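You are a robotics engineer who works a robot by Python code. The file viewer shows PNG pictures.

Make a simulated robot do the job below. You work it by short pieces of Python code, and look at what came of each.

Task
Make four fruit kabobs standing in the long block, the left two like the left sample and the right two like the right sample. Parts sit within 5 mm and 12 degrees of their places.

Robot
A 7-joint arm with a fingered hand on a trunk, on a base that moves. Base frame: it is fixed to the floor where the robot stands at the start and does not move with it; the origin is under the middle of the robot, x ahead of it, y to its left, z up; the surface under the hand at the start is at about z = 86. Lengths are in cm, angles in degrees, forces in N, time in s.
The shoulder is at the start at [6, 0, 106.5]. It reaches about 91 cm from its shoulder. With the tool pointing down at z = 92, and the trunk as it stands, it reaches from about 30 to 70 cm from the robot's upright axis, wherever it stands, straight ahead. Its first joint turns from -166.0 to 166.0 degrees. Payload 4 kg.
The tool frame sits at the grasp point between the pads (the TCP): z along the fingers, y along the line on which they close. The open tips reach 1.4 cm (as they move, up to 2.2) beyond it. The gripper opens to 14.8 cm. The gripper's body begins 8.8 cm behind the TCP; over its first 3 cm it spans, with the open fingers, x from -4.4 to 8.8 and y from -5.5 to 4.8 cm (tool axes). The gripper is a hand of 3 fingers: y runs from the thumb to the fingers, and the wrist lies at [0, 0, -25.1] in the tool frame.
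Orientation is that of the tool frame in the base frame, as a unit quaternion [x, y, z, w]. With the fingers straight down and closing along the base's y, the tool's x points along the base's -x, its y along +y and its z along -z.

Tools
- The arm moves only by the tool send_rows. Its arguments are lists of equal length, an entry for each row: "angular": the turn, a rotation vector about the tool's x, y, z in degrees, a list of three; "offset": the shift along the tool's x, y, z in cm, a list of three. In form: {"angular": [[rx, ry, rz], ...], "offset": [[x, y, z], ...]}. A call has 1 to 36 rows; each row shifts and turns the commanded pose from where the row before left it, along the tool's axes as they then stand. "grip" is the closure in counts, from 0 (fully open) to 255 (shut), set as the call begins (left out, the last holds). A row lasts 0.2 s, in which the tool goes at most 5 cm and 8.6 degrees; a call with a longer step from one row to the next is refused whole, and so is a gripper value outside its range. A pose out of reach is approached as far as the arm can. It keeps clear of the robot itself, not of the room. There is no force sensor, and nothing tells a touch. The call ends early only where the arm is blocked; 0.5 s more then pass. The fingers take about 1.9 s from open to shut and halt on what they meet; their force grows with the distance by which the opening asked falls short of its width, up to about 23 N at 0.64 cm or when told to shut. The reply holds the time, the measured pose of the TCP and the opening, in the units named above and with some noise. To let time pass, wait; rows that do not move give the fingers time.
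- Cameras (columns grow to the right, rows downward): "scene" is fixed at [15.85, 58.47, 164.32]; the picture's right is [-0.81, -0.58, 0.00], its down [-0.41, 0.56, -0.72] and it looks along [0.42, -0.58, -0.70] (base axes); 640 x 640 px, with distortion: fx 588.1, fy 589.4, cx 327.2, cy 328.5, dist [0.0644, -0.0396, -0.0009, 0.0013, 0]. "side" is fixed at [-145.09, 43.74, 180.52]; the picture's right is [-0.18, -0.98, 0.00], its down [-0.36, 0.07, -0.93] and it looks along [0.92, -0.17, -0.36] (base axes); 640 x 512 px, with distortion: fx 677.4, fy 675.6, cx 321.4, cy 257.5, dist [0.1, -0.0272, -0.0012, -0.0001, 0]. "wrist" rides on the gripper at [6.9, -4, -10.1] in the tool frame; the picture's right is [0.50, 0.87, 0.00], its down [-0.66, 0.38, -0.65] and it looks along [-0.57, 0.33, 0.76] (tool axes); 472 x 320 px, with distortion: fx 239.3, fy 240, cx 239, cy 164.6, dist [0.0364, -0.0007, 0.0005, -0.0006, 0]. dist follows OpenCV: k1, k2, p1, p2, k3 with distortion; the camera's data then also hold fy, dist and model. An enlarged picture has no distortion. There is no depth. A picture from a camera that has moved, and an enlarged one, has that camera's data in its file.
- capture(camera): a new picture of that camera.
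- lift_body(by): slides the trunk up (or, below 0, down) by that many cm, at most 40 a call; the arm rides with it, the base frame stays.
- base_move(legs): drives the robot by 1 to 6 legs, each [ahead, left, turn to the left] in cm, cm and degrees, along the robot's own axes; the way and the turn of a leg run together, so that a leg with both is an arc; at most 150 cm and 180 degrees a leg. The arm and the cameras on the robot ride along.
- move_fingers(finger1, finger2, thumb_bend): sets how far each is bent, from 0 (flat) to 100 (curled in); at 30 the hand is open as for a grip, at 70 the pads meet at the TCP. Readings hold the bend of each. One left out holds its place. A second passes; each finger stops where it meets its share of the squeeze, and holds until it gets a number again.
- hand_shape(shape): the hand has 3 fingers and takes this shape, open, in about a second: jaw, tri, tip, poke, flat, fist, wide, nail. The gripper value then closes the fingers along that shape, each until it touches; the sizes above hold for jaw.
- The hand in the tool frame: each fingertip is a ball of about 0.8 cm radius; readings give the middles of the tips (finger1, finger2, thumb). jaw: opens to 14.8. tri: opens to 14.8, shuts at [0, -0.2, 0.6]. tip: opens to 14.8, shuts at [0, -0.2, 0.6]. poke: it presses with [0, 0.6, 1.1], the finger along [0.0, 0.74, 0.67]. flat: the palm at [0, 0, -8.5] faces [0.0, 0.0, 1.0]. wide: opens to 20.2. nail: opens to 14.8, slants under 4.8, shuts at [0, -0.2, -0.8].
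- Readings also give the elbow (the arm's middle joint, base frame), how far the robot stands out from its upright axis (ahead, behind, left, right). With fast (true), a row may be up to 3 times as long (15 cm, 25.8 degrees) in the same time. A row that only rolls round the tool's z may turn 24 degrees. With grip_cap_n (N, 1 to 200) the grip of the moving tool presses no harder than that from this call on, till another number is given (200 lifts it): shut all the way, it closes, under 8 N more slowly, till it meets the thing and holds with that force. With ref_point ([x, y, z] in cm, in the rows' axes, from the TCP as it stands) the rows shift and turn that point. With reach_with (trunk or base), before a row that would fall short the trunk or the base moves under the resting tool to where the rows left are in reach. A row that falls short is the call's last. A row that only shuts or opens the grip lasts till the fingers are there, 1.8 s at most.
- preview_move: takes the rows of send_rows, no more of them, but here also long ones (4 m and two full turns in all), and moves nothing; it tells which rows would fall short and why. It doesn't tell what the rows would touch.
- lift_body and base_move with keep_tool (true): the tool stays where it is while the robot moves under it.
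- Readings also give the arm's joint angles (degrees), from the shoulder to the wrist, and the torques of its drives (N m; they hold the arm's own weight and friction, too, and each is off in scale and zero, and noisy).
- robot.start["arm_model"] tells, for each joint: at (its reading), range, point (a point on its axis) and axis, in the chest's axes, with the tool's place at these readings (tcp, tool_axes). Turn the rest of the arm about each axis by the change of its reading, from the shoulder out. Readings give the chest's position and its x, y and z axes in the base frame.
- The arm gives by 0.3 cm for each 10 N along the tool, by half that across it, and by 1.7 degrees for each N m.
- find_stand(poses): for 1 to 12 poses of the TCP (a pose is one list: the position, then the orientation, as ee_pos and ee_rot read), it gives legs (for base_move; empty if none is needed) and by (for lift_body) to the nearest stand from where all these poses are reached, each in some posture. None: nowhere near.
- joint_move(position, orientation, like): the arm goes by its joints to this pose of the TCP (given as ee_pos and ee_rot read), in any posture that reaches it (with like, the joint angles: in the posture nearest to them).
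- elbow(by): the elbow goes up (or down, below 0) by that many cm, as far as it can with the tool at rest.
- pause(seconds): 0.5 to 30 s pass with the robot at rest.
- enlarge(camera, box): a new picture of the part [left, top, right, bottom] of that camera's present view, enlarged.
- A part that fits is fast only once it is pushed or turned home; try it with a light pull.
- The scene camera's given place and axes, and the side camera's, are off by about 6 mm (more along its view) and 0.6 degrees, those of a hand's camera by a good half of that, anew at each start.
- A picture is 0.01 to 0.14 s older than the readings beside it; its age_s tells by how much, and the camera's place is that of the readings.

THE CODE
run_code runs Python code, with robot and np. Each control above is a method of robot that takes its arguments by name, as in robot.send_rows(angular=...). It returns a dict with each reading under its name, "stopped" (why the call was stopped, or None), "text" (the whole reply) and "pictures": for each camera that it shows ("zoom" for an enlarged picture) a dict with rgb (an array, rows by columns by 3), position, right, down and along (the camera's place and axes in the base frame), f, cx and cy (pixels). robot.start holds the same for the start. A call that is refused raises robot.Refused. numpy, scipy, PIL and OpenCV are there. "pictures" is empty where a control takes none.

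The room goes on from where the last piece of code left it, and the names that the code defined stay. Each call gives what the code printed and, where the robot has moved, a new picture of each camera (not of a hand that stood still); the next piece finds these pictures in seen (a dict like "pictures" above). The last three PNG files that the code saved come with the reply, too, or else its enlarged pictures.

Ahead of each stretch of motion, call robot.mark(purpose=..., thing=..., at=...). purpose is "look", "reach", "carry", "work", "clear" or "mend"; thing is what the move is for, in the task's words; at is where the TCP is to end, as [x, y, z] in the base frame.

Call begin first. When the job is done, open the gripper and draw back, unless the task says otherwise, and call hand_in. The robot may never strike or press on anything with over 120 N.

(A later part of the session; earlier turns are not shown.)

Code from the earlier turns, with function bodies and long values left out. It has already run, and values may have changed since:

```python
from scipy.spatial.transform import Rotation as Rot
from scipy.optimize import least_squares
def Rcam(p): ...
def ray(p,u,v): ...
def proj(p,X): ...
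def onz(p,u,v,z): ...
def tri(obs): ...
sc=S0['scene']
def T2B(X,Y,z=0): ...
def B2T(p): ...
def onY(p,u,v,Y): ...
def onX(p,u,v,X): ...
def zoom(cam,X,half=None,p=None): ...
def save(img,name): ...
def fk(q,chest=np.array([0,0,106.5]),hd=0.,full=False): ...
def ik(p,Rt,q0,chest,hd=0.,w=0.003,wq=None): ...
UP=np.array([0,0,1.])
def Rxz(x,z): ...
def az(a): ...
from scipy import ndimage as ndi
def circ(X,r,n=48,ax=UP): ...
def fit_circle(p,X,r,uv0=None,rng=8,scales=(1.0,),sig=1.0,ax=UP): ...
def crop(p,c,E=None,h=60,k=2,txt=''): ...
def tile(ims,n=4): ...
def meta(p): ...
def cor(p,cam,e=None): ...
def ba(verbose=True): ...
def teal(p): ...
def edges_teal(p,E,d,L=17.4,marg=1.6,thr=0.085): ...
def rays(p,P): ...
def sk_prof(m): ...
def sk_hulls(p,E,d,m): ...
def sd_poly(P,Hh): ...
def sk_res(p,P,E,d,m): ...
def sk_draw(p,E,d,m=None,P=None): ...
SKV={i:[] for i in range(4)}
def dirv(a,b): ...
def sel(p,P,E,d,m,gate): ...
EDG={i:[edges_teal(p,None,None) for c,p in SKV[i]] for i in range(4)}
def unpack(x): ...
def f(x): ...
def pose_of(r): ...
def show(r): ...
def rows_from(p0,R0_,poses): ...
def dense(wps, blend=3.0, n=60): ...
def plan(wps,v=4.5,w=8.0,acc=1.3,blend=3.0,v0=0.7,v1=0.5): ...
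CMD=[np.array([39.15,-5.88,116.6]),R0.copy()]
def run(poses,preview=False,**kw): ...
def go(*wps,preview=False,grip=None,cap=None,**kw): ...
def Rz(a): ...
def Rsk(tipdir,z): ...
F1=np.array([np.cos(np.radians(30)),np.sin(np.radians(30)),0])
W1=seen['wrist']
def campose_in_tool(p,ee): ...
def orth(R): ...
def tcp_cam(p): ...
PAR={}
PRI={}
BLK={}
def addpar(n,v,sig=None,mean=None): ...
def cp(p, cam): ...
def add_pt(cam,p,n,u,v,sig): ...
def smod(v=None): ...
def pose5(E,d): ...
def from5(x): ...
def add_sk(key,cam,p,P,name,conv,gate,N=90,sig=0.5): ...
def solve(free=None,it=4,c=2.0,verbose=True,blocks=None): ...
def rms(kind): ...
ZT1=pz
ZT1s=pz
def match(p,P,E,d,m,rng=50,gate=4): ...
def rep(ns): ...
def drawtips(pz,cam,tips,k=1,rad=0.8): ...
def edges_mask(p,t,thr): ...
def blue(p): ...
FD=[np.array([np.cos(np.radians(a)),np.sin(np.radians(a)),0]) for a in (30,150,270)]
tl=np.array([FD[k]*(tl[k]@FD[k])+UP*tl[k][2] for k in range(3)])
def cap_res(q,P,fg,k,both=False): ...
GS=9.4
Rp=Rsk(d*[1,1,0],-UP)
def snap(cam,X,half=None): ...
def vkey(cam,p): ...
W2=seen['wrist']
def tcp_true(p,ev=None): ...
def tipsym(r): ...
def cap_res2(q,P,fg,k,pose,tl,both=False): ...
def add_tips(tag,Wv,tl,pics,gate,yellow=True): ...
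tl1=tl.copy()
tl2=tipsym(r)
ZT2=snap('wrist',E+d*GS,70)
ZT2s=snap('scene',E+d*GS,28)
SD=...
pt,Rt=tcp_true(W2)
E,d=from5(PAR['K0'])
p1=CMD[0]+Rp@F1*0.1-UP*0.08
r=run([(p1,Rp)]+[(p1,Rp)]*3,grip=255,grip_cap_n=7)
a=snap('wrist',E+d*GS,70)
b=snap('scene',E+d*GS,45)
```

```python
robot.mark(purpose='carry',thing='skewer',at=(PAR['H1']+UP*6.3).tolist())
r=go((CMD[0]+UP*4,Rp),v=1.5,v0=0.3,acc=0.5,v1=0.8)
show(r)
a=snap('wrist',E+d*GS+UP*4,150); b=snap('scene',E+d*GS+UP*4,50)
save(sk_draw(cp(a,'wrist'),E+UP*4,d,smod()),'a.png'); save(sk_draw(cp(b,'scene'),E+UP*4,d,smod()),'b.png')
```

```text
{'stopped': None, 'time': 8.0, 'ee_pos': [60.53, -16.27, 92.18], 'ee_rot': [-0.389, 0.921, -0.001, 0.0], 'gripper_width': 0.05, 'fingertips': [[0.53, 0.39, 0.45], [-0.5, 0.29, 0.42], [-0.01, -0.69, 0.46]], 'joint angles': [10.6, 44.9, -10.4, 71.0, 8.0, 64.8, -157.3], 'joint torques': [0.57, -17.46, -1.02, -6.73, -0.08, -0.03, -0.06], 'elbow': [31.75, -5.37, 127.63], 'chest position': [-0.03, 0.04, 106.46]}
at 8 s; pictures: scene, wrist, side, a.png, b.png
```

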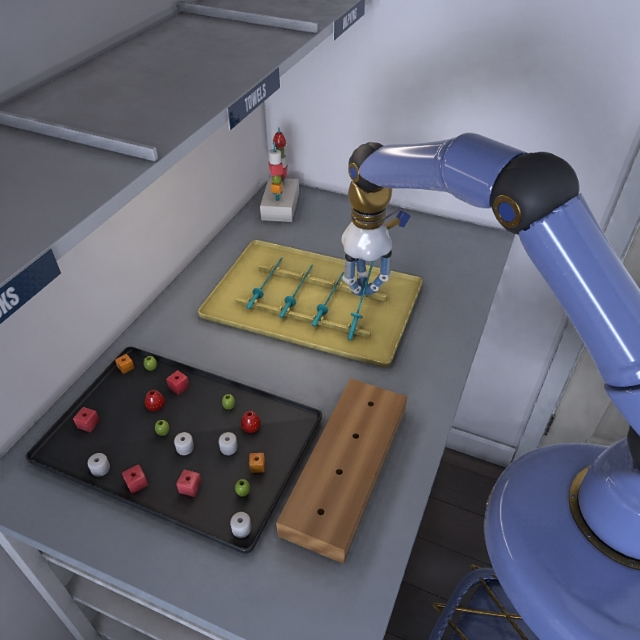

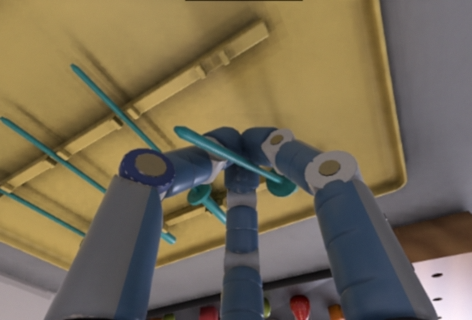

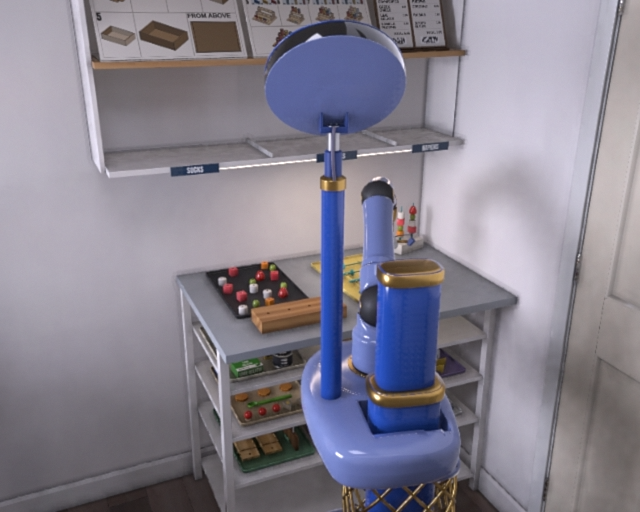

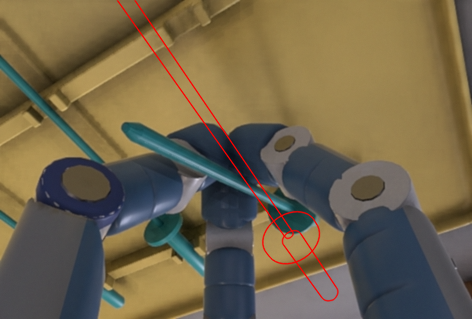

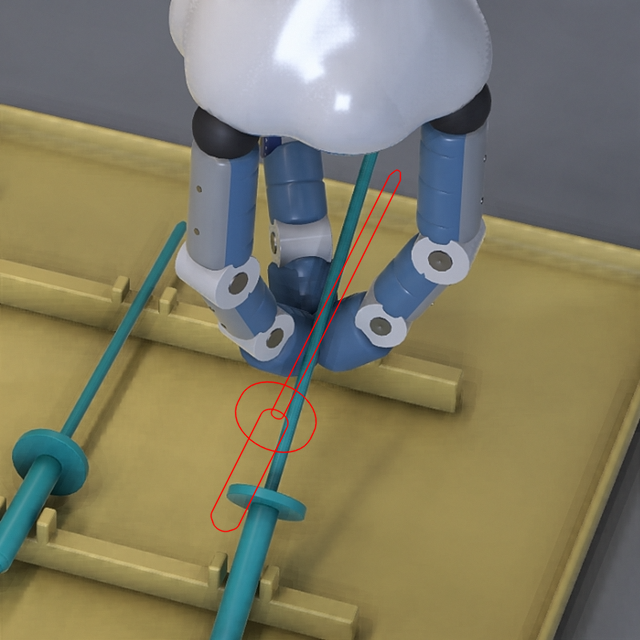

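```python
def fit_sk(name,pics,E,d,rngs=(60,),verbose=True,view_free=True):
    PAR[name]=pose5(E,d); ks=[]
    ED=[edges_teal(p,None,None) for c,p in pics]
    for stage,(gate,c) in enumerate([(None,100)]*len(rngs)+[(6,4),(2.5,2)]):
        for j,((cam,p),P) in enumerate(zip(pics,ED)):
            k=('sk',name,j)
            if gate is None: add_sk(k,cam,p,match(cp(p,cam),P,*from5(PAR[name]),smod(),rng=rngs[stage],gate=8),name,from5,1e3)
            else: add_sk(k,cam,p,P,name,from5,gate)
        ks=[k for k in BLK if k[:2]==('sk',name)]
        SD=solve(free=[name],it=4,c=c,verbose=False,blocks=ks)
    if verbose: print(name,PAR[name],SD[name],{k:v for k,v in rms('sk').items() if k[0]==name})
    for k in ks: del BLK[k]
    return from5(PAR[name])
Wv=seen['wrist']
pa=zoom('wrist',E+d*GS+UP*4,110,cp(Wv,'wrist')); pb=zoom('scene',E+d*5+UP*2,45,cp(sc,'scene'))
save(pa['rgb'],'a.png'); save(pb['rgb'],'b.png')
```

```text
at 8 s; pictures: a.png, b.png
```

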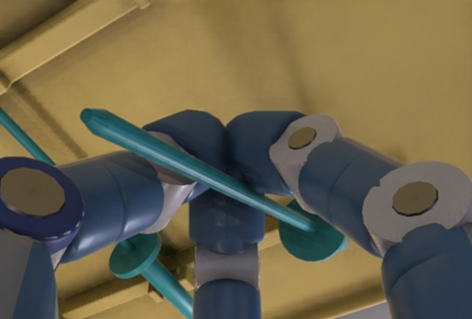

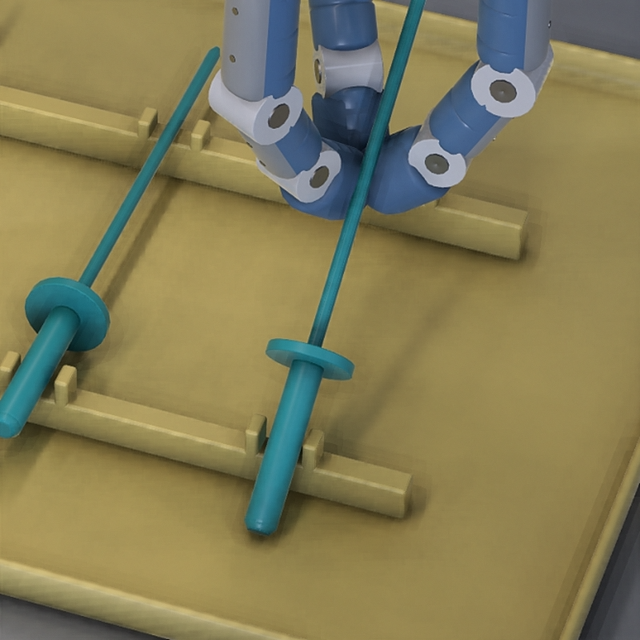

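```python
qa=cp(pa,'wrist'); qb=cp(pb,'scene')
def f(x):
    E_,d_=from5(x); return np.r_[proj(qb,E_)-[260,524],proj(qb,E_+d_*4.8)-[310,359],proj(qa,E_+d_*17.13)-[84,113],proj(qa,E_+d_*4.9)-[313,232]]
s=least_squares(f,[57.9,-7.7,86.7,-1.3,0.55]); print(s.x,s.fun)
E1,d1=fit_sk('tmp',[('wrist',pa),('scene',pb)],*from5(s.x),rngs=(15,))
print(np.degrees(PAR['tmp'][3:]), 'end along the old axis',(E1-E)@d,'aside',(E1-E)@np.cross(UP,d))
pt,Rt=tcp_true(Wv); 
for s_ in (8,9,10,11,12): print(s_,Rt.T@(E1+d1*s_-pt))
save(sk_draw(qa,E1,d1,smod()),'a.png'); save(sk_draw(qb,E1,d1,smod()),'b.png')
```

```text
[57.5   -7.248 86.926 -1.297  0.58 ] [-1.783  2.975 -0.317 -3.69  -0.278 -0.033  2.932 -1.697]
tmp [57.552 -7.337 86.716 -1.302  0.598] [0.017 0.024 0.027 0.002 0.003] {('tmp', 0): 2.55, ('tmp', 1): 1.57}
[-74.593  34.264] end along the old axis -0.13482645023022832 aside -0.1377910482707456
8 [-0.974  2.751  1.061]
9 [-0.556  2.037  0.499]
10 [-0.137  1.324 -0.063]
11 [ 0.282  0.61  -0.625]
12 [ 0.701 -0.103 -1.186]
at 8 s; pictures: a.png, b.png
```

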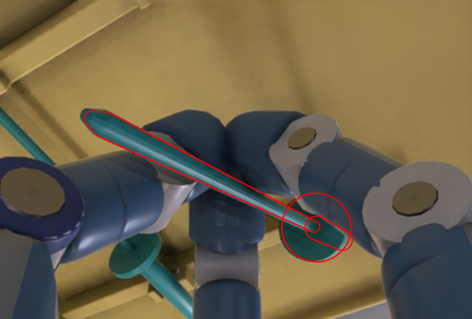

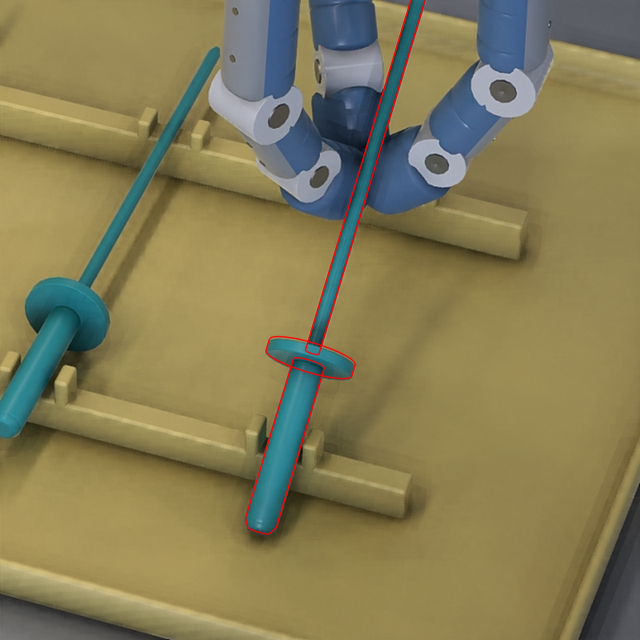

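```python
pg=E+d*9.5-Rp@F1*0.35; pg[2]=88.1
robot.mark(purpose='mend',thing='skewer',at=pg.tolist())
r=go((pg,Rp),v=1.0,v0=0.3,acc=0.4,v1=0.3); show(r)
a=snap('wrist',E+d*GS,150); b=snap('scene',E+d*GS,50)
save(sk_draw(cp(a,'wrist'),E,d,smod()),'a.png'); save(sk_draw(cp(b,'scene'),E,d,smod()),'b.png')
```

```text
{'stopped': None, 'time': 9.8, 'ee_pos': [60.59, -16.59, 87.99], 'ee_rot': [-0.389, 0.921, -0.001, -0.001], 'gripper_width': 0.03, 'fingertips': [[0.53, 0.39, 0.45], [-0.5, 0.29, 0.42], [-0.01, -0.69, 0.46]], 'joint angles': [11.2, 48.1, -9.5, 72.7, 8.0, 59.9, -157.5], 'joint torques': [0.22, -18.86, -0.87, -6.04, -0.04, -0.14, -0.04], 'elbow': [32.99, -6.02, 126.42], 'chest position': [-0.02, 0.03, 106.46]}
at 10 s; pictures: scene, wrist, side, a.png, b.png
```

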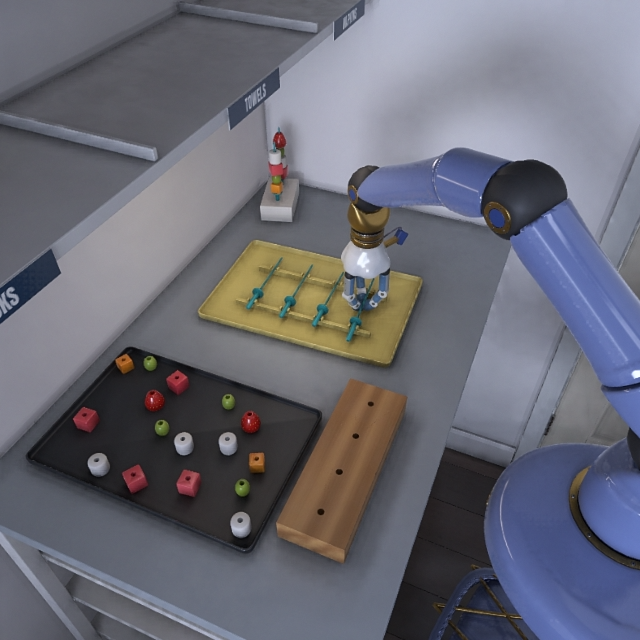

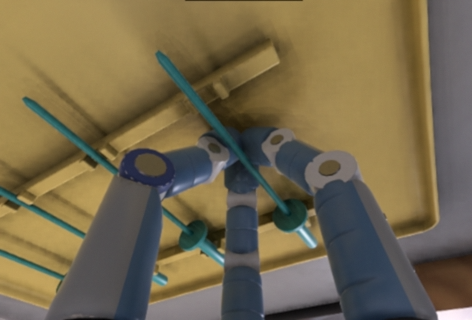

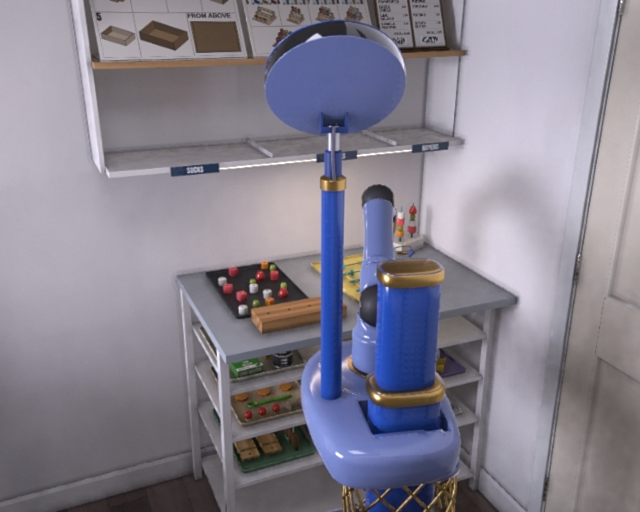

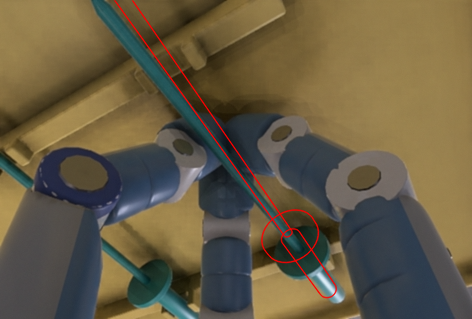

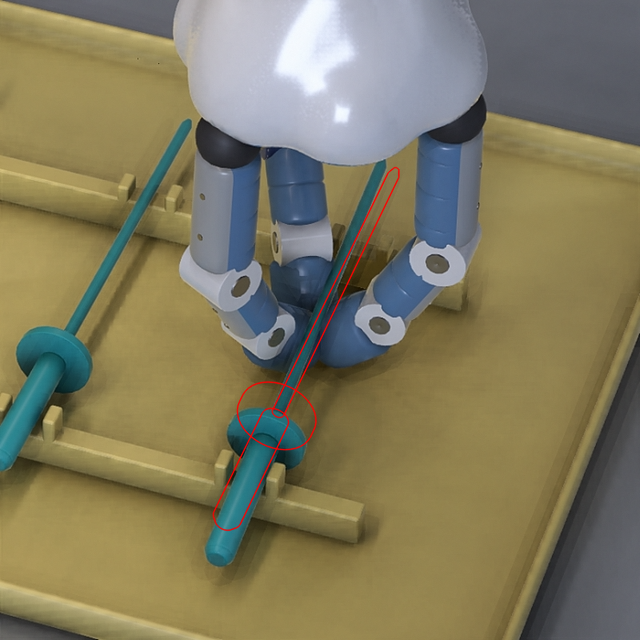

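```python
E1,d1=fit_sk('tmp',[('wrist',a),('scene',b)],E-d*1.3-UP*0.3,dirv(-1.3,0.11),rngs=(30,10))
lat=np.cross(UP,d)
print(np.degrees(PAR['tmp'][3:]),[( ((E1+d1*s_-E)@d).round(2),((E1+d1*s_-E)@lat).round(2),(E1+d1*s_)[2].round(2)) for s_ in (0,3,10,15,17.1)])
if abs((E1+d1*15-E)@lat)<0.3:
    r=run([(CMD[0],Rp)]*2,grip=195); show(r)
    a=snap('wrist',E+d*8,150); b=snap('scene',E+d*8,50)
save(sk_draw(cp(a,'wrist'),E-d*1.3,d,smod()),'a.png'); save(sk_draw(cp(b,'scene'),E-d*1.3,d,smod()),'b.png')
```

```text
tmp [57.282 -6.39  87.471 -1.281  0.088] [0.016 0.02  0.029 0.002 0.004] {('tmp', 0): 1.48, ('tmp', 1): 1.55}
[-73.413   5.044] [(np.float64(-1.12), np.float64(-0.14), np.float64(87.47)), (np.float64(1.87), np.float64(-0.09), np.float64(87.73)), (np.float64(8.84), np.float64(0.03), np.float64(88.35)), (np.float64(13.82), np.float64(0.12), np.float64(88.79)), (np.float64(15.91), np.float64(0.16), np.float64(88.97))]
{'stopped': None, 'time': 11.0, 'ee_pos': [60.6, -16.6, 88.04], 'ee_rot': [-0.389, 0.921, 0.0, 0.0], 'gripper_width': 3.42, 'fingertips': [[2.24, 1.29, 0.64], [-2.17, 1.31, 0.62], [-0.01, -2.53, 0.61]], 'joint angles': [11.2, 48.1, -9.5, 72.7, 8.0, 59.9, -157.5], 'joint torques': [0.04, -18.35, -0.88, -6.47, -0.07, -0.07, -0.02], 'elbow': [32.99, -6.02, 126.42], 'chest position': [-0.03, 0.03, 106.46]}
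at 11 s; pictures: scene, wrist, side, a.png, b.png
```

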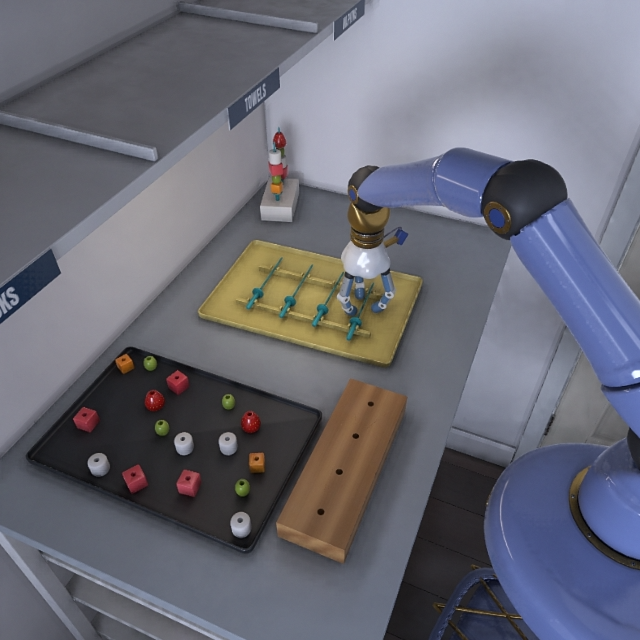

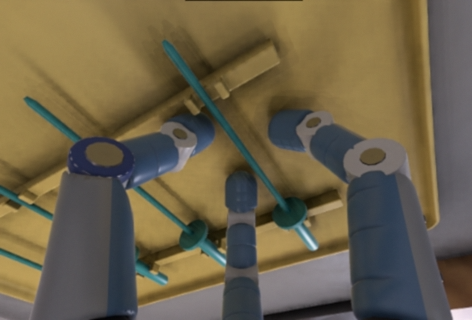

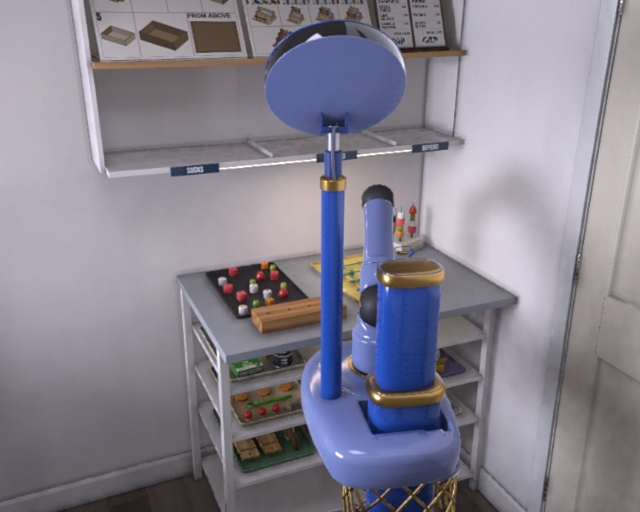

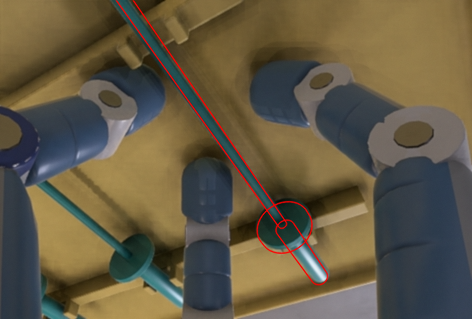

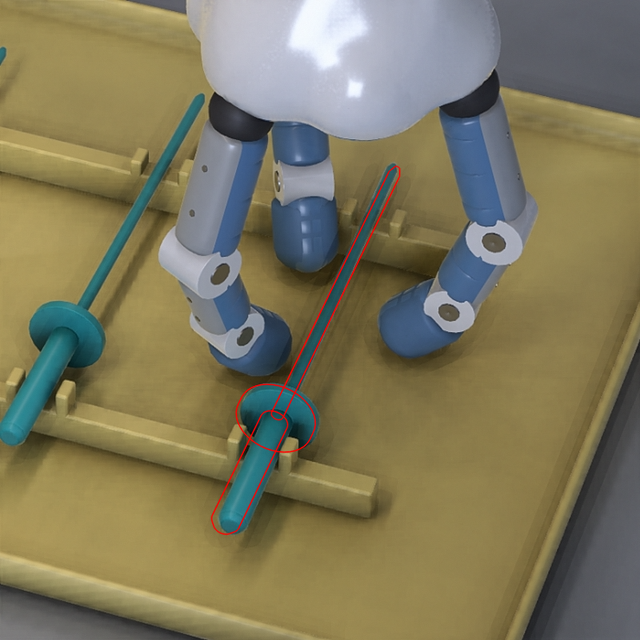

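```python
E,d=fit_sk('K0n',[('wrist',a),('scene',b)],E-d*1.3,d,rngs=(15,))
Rp=Rsk(d*[1,1,0],-UP)
pg=E+d*9.4-Rp@F1*0.3; pg[2]=87.84+0.58
robot.mark(purpose='reach',thing='skewer',at=pg.tolist())
r=go((pg,Rp),v=0.8,grip=212,cap=4); show(r); print(pg, r['bend'])
a=snap('wrist',E+d*9.4,62); b=snap('scene',E+d*9.4,30)
save(sk_draw(cp(a,'wrist'),E,d,smod()),'a.png'); save(sk_draw(cp(b,'scene'),E,d,smod()),'b.png')
```

```text
K0n [57.263 -6.381 87.758 -1.281  0.003] [0.013 0.017 0.024 0.001 0.003] {('K0n', 0): 1.13, ('K0n', 1): 0.92}
{'stopped': None, 'time': 11.9, 'ee_pos': [60.22, -15.3, 88.43], 'ee_rot': [-0.396, 0.918, -0.001, 0.0], 'gripper_width': 2.39, 'fingertips': [[1.69, 0.98, 0.57], [-1.75, 0.98, 0.55], [0.01, -2.08, 0.65]], 'joint angles': [10.2, 46.5, -9.3, 75.1, 7.6, 58.9, -157.2], 'joint torques': [0.36, -17.74, -0.63, -6.54, -0.04, 0.0, -0.02], 'elbow': [32.78, -5.37, 126.93], 'chest position': [-0.03, 0.03, 106.46]}
[ 60.241 -15.301  88.42 ] [64.0, 64.0, 63.0]
at 12 s; pictures: scene, wrist, side, a.png, b.png
```

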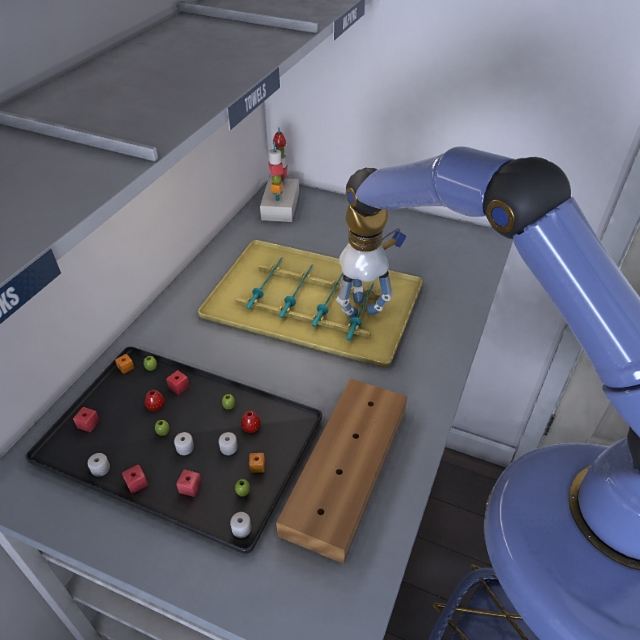

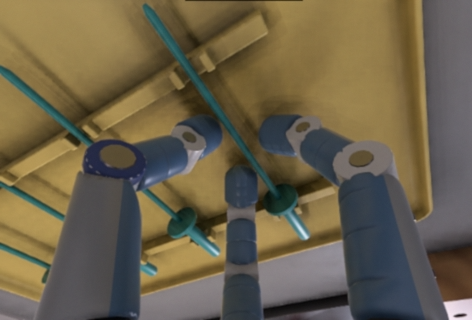

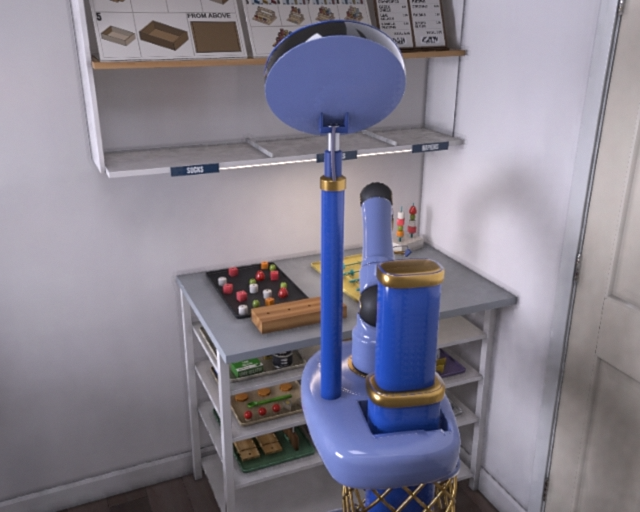

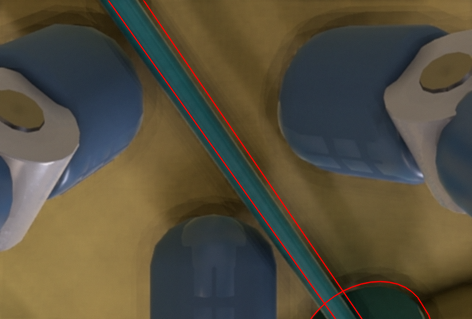

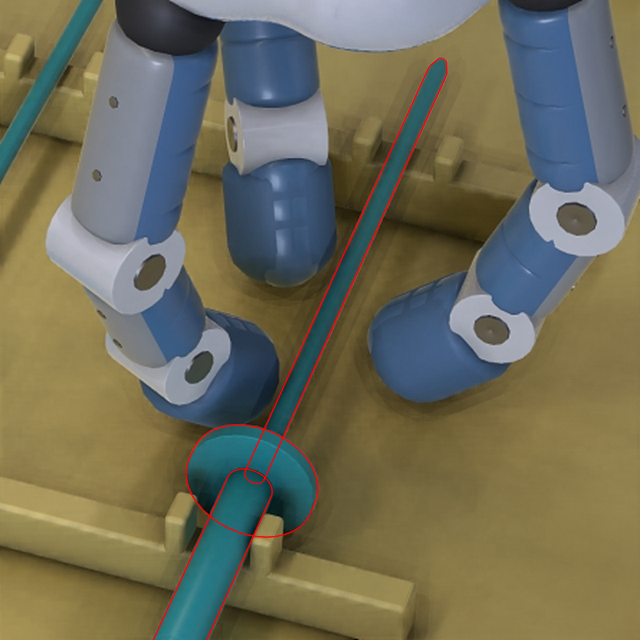

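```python
r=robot.move_fingers(finger1=72); print(r['time'],r['bend'],r['fingertips'],r['gripper_width'])
a=snap('wrist',E+d*9.4,62); b=snap('scene',E+d*9.4,30)
r=robot.pause(seconds=1.0); print(r['time'],r['bend'],r['fingertips'],r['gripper_width'])
a2=snap('wrist',E+d*9.4,62); b2=snap('scene',E+d*9.4,30)
save(np.hstack([sk_draw(cp(p,'wrist'),E,d,smod()) for p in (a,a2)]),'a.png'); save(np.hstack([sk_draw(cp(p,'scene'),E,d,smod()) for p in (b,b2)]),'b.png')
```

```text
12.8 [66.0, 63.0, 64.0] [[1.38, 0.81, 0.53], [-1.75, 0.98, 0.55], [0.01, -2.08, 0.65]] 1.69
13.8 [69.0, 63.0, 64.0] [[0.93, 0.43, 0.58], [-1.75, 0.98, 0.55], [0.01, -2.08, 0.65]] 1.26
at 14 s; pictures: scene, wrist, side, a.png, b.png
```

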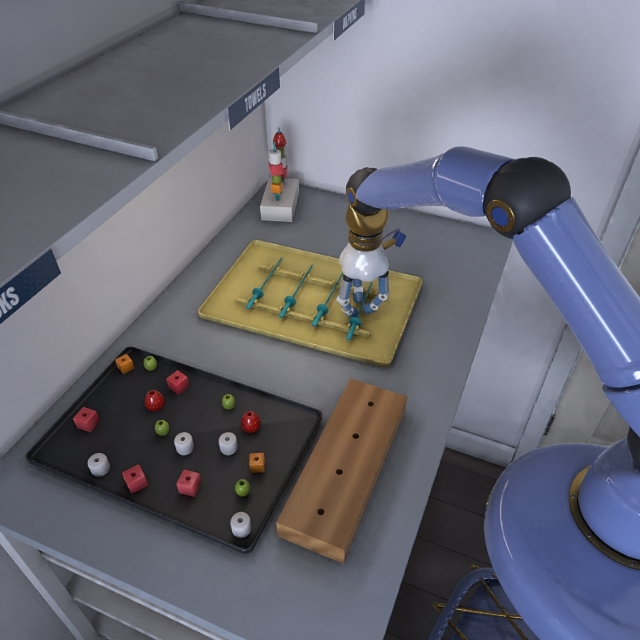

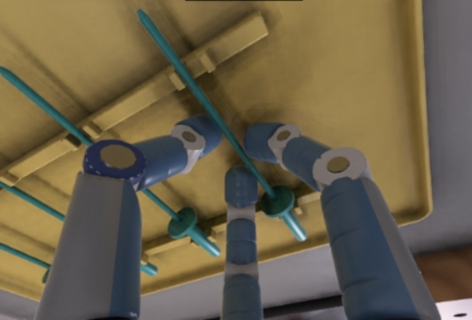

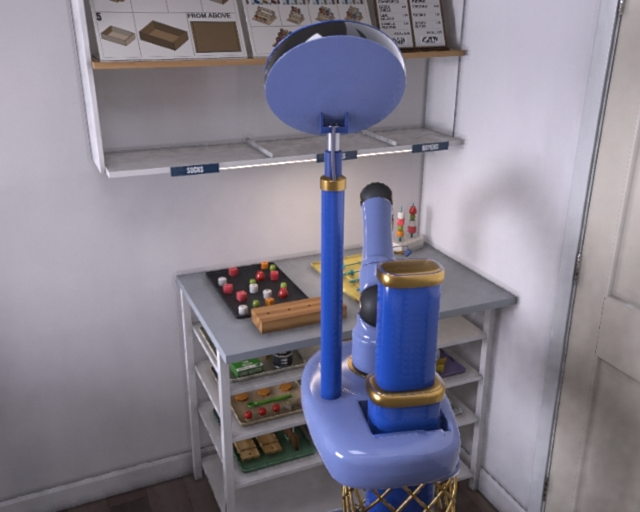

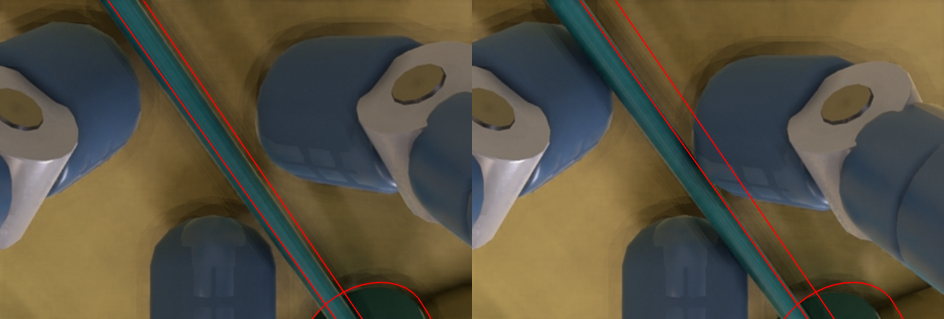

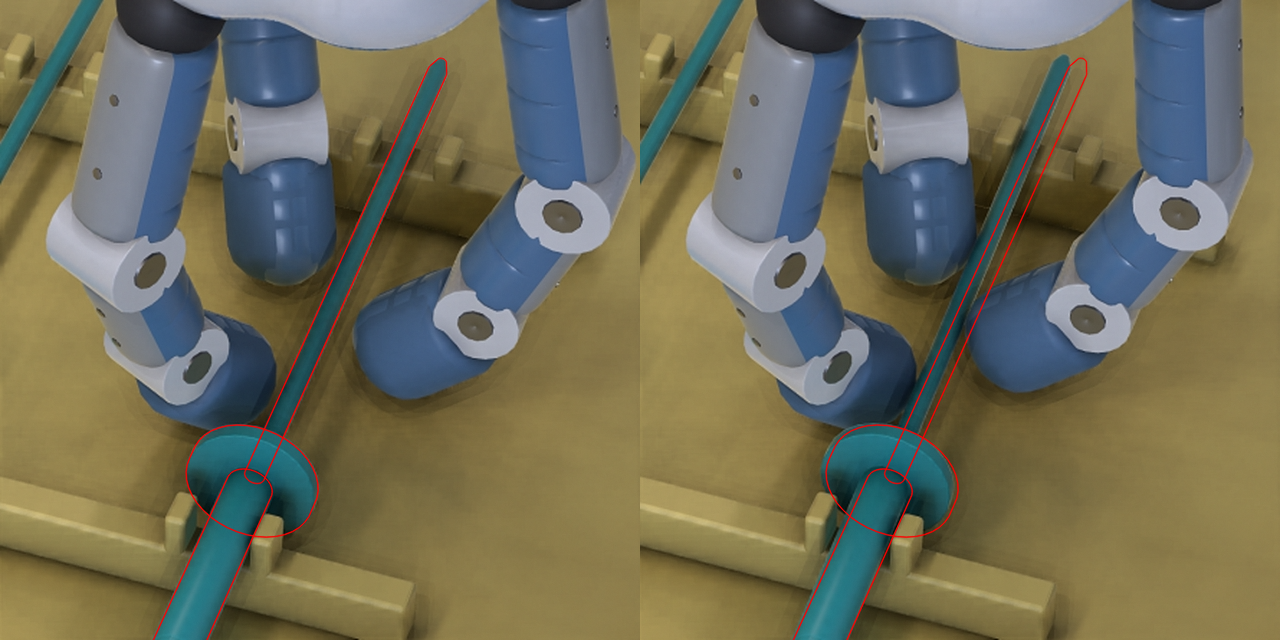

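```python
r=robot.pause(seconds=0.5); print(r['time'],r['bend'],r['fingertips'],r['gripper_width'])
a=snap('wrist',E+d*9.4,62); b=snap('scene',E+d*9.4,30)
r=robot.pause(seconds=1.0); print(r['time'],r['bend'],r['fingertips'],r['gripper_width'])
a2=snap('wrist',E+d*9.4,62); b2=snap('scene',E+d*9.4,30)
save(np.hstack([sk_draw(cp(p,'wrist'),E,d,smod()) for p in (a,a2)]),'a.png'); save(np.hstack([sk_draw(cp(p,'scene'),E,d,smod()) for p in (b,b2)]),'b.png')
```

```text
14.3 [70.0, 63.0, 64.0] [[0.64, 0.41, 0.52], [-1.75, 0.98, 0.55], [0.01, -2.08, 0.65]] 1.13
15.7 [70.0, 63.0, 64.0] [[0.59, 0.37, 0.47], [-1.75, 0.98, 0.55], [0.01, -2.08, 0.65]] 1.08
at 16 s; pictures: scene, wrist, side, a.png, b.png
```

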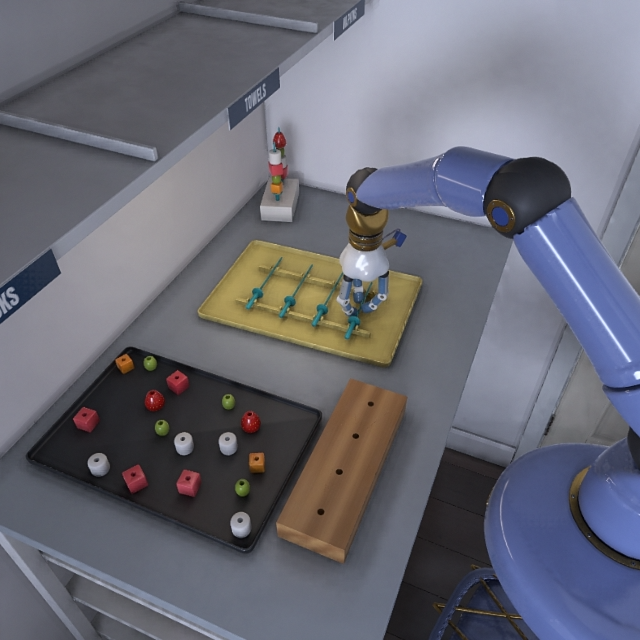

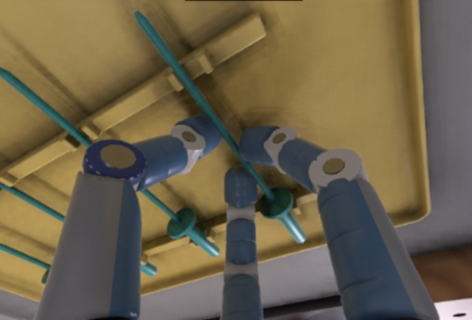

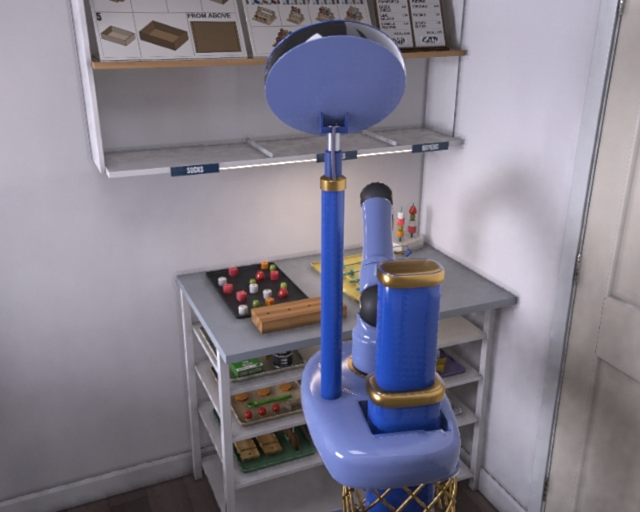

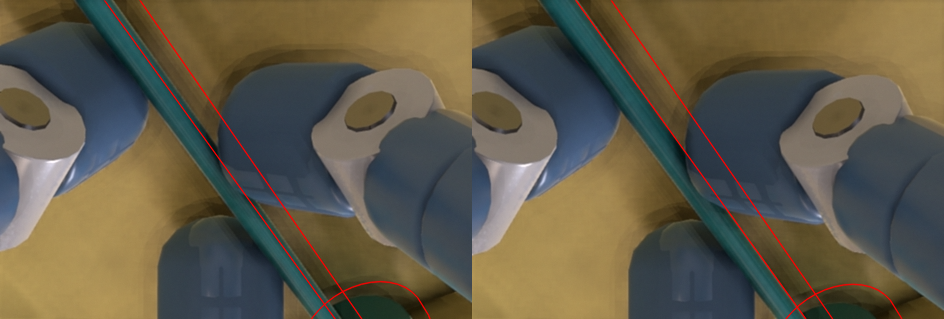

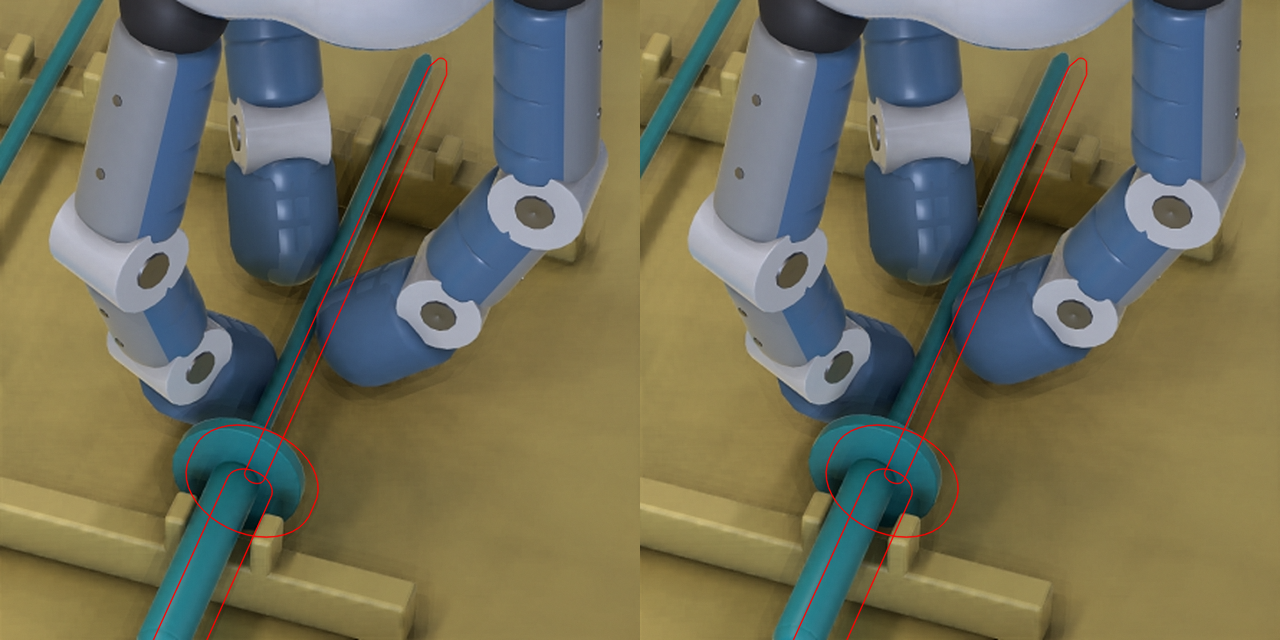

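```python
def inhand(E,d,Wv):
    pt,Rt=tcp_cam(Wv); e=Rt.T@(E-pt); dd=Rt.T@d; s=-(e@dd)
    return dict(s=round(s,2),lat=round((e+dd*s)@F1,2),z=round((e+dd*s)[2],2),yaw=round(np.degrees(np.arctan2(dd[1],dd[0]))+60,1),pitch=round(np.degrees(np.arcsin(dd[2])),1))
def look_sk(E,d,rngs=(25,8)):
    Wv=robot.capture(camera='wrist')['pictures']['wrist']; q=cp(Wv,'wrist'); pics=[]
    for s_ in (2.5,9,15):
        u,v=proj(q,E+d*s_)
        if 5<u<467 and 5<v<315: pics.append(('wrist',zoom('wrist',E+d*s_,55,q)))
    pics.append(('scene',zoom('scene',E+d*8.5,55,cp(sc,'scene'))))
    E1,d1=fit_sk('tmp',pics,E,d,rngs=rngs); print(inhand(E1,d1,Wv))
    ims=[sk_draw(cp(p,c),E1,d1,smod()) for c,p in pics]
    save(np.vstack([i[:319,:472] for i in ims[:-1]]),'a.png'); save(ims[-1],'b.png')
    return E1,d1,Wv,pics
E1,d1,Wv,pics=look_sk(E-Rp@F1*0.35,d)
robot.mark(purpose='carry',thing='skewer',at=(PAR['H1']+UP*6.3).tolist())
r=go((CMD[0]+UP*1.5,Rp),v=0.8,v0=0.3,acc=0.4,v1=0.5); show(r)
E2,d2,Wv,pics=look_sk(E1+UP*1.5,d1)
```

```text
tmp [57.559 -6.224 88.058 -1.279 -0.01 ] [0.006 0.012 0.016 0.001 0.003] {('tmp', 0): 1.86, ('tmp', 1): 1.64, ('tmp', 2): 1.37, ('tmp', 3): 1.96}
{'s': np.float64(9.5), 'lat': np.float64(-0.08), 'z': np.float64(0.49), 'yaw': np.float64(-0.2), 'pitch': np.float64(0.7)}
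{'stopped': None, 'time': 16.6, 'ee_pos': [60.22, -15.41, 89.92], 'ee_rot': [-0.396, 0.918, -0.002, 0.0], 'gripper_width': 1.01, 'fingertips': [[0.59, 0.37, 0.47], [-1.77, 1.01, 0.61], [0.01, -2.08, 0.65]], 'joint angles': [10.2, 45.4, -9.2, 74.4, 7.3, 60.7, -157.0], 'joint torques': [0.3, -17.3, -0.83, -6.69, -0.04, 0.01, -0.03], 'elbow': [32.04, -5.3, 127.66], 'chest position': [-0.03, 0.04, 106.46]}
tmp [57.805 -6.149 88.899 -1.297  0.036] [0.006 0.012 0.015 0.001 0.003] {('tmp', 0): 1.75, ('tmp', 1): 1.58, ('tmp', 2): 0.47, ('tmp', 3): 3.33}
{'s': np.float64(9.54), 'lat': np.float64(-0.19), 'z': np.float64(0.57), 'yaw': np.float64(0.9), 'pitch': np.float64(-1.9)}
at 17 s; pictures: scene, wrist, side, a.png, b.png
```

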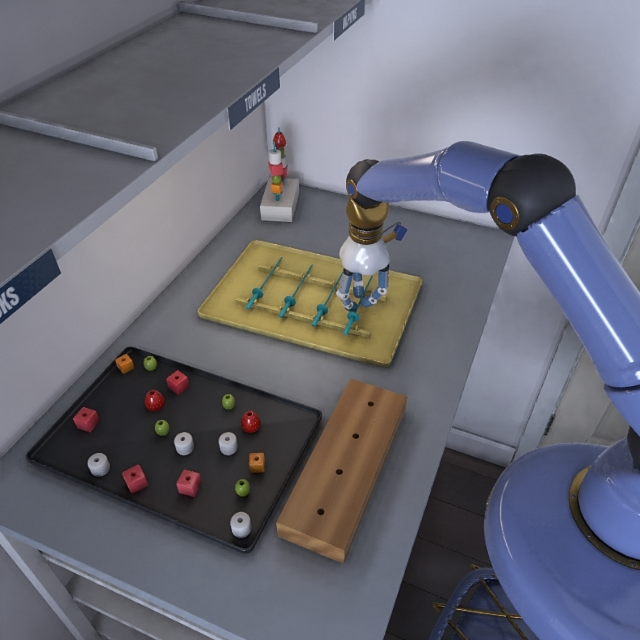

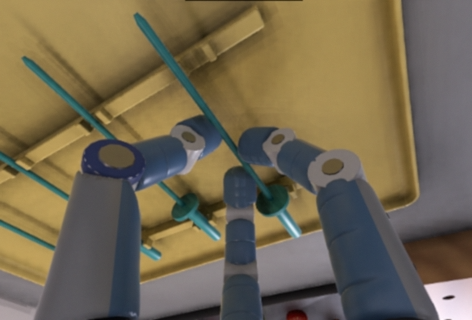

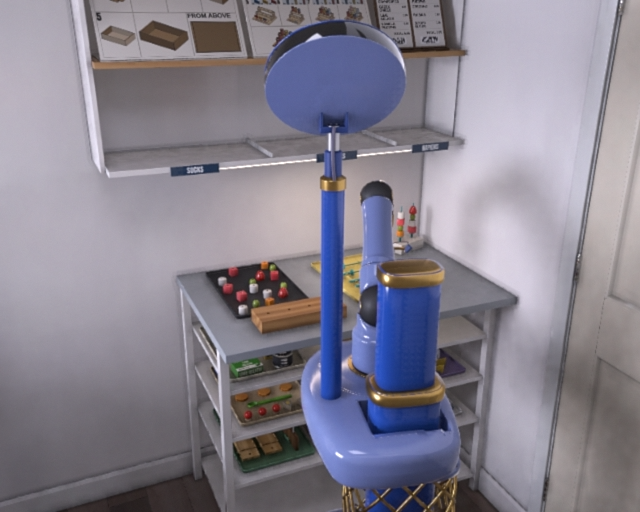

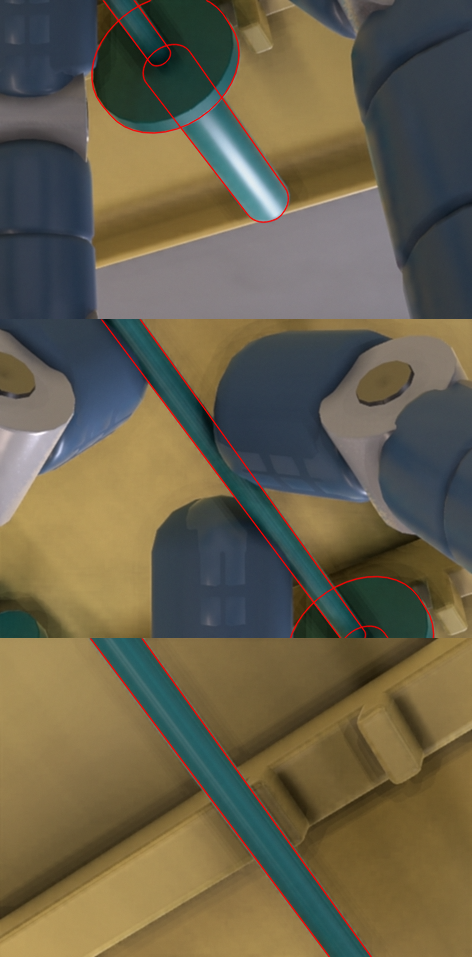

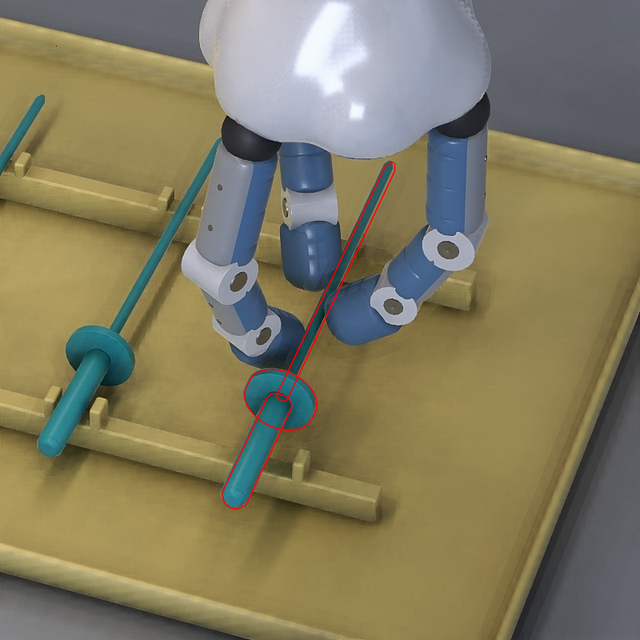

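```python
box0=[230,165,330,245]; box1=[110,0,210,68]
def handimgs(): return [robot.enlarge(camera='wrist',box=b)['pictures']['zoom'] for b in (box0,box1)]
A0=handimgs(); r=robot.pause(seconds=2.0); A1=handimgs(); print(r['bend'],r['fingertips'])
for p0,p1 in zip(A0,A1):
    m0=(ndi.gaussian_filter(teal(p0),1)>0.085); m1=(ndi.gaussian_filter(teal(p1),1)>0.085)
    print(ndi.center_of_mass(m0),ndi.center_of_mass(m1))
save(np.vstack([np.hstack([p['rgb'][:319,:398] for p in A]) for A in (A0,A1)]),'a.png')
```

```text
[71.0, 63.0, 63.0] [[0.59, 0.37, 0.47], [-1.77, 1.01, 0.61], [0.01, -2.08, 0.65]]
(np.float64(144.09842493520304), np.float64(215.65567887286502)) (np.float64(143.5889296432144), np.float64(215.25041680560187))
(np.float64(193.94643269452783), np.float64(214.96959901485414)) (np.float64(194.31353846153846), np.float64(214.68446153846153))
at 19 s; pictures: scene, wrist, side, a.png
```

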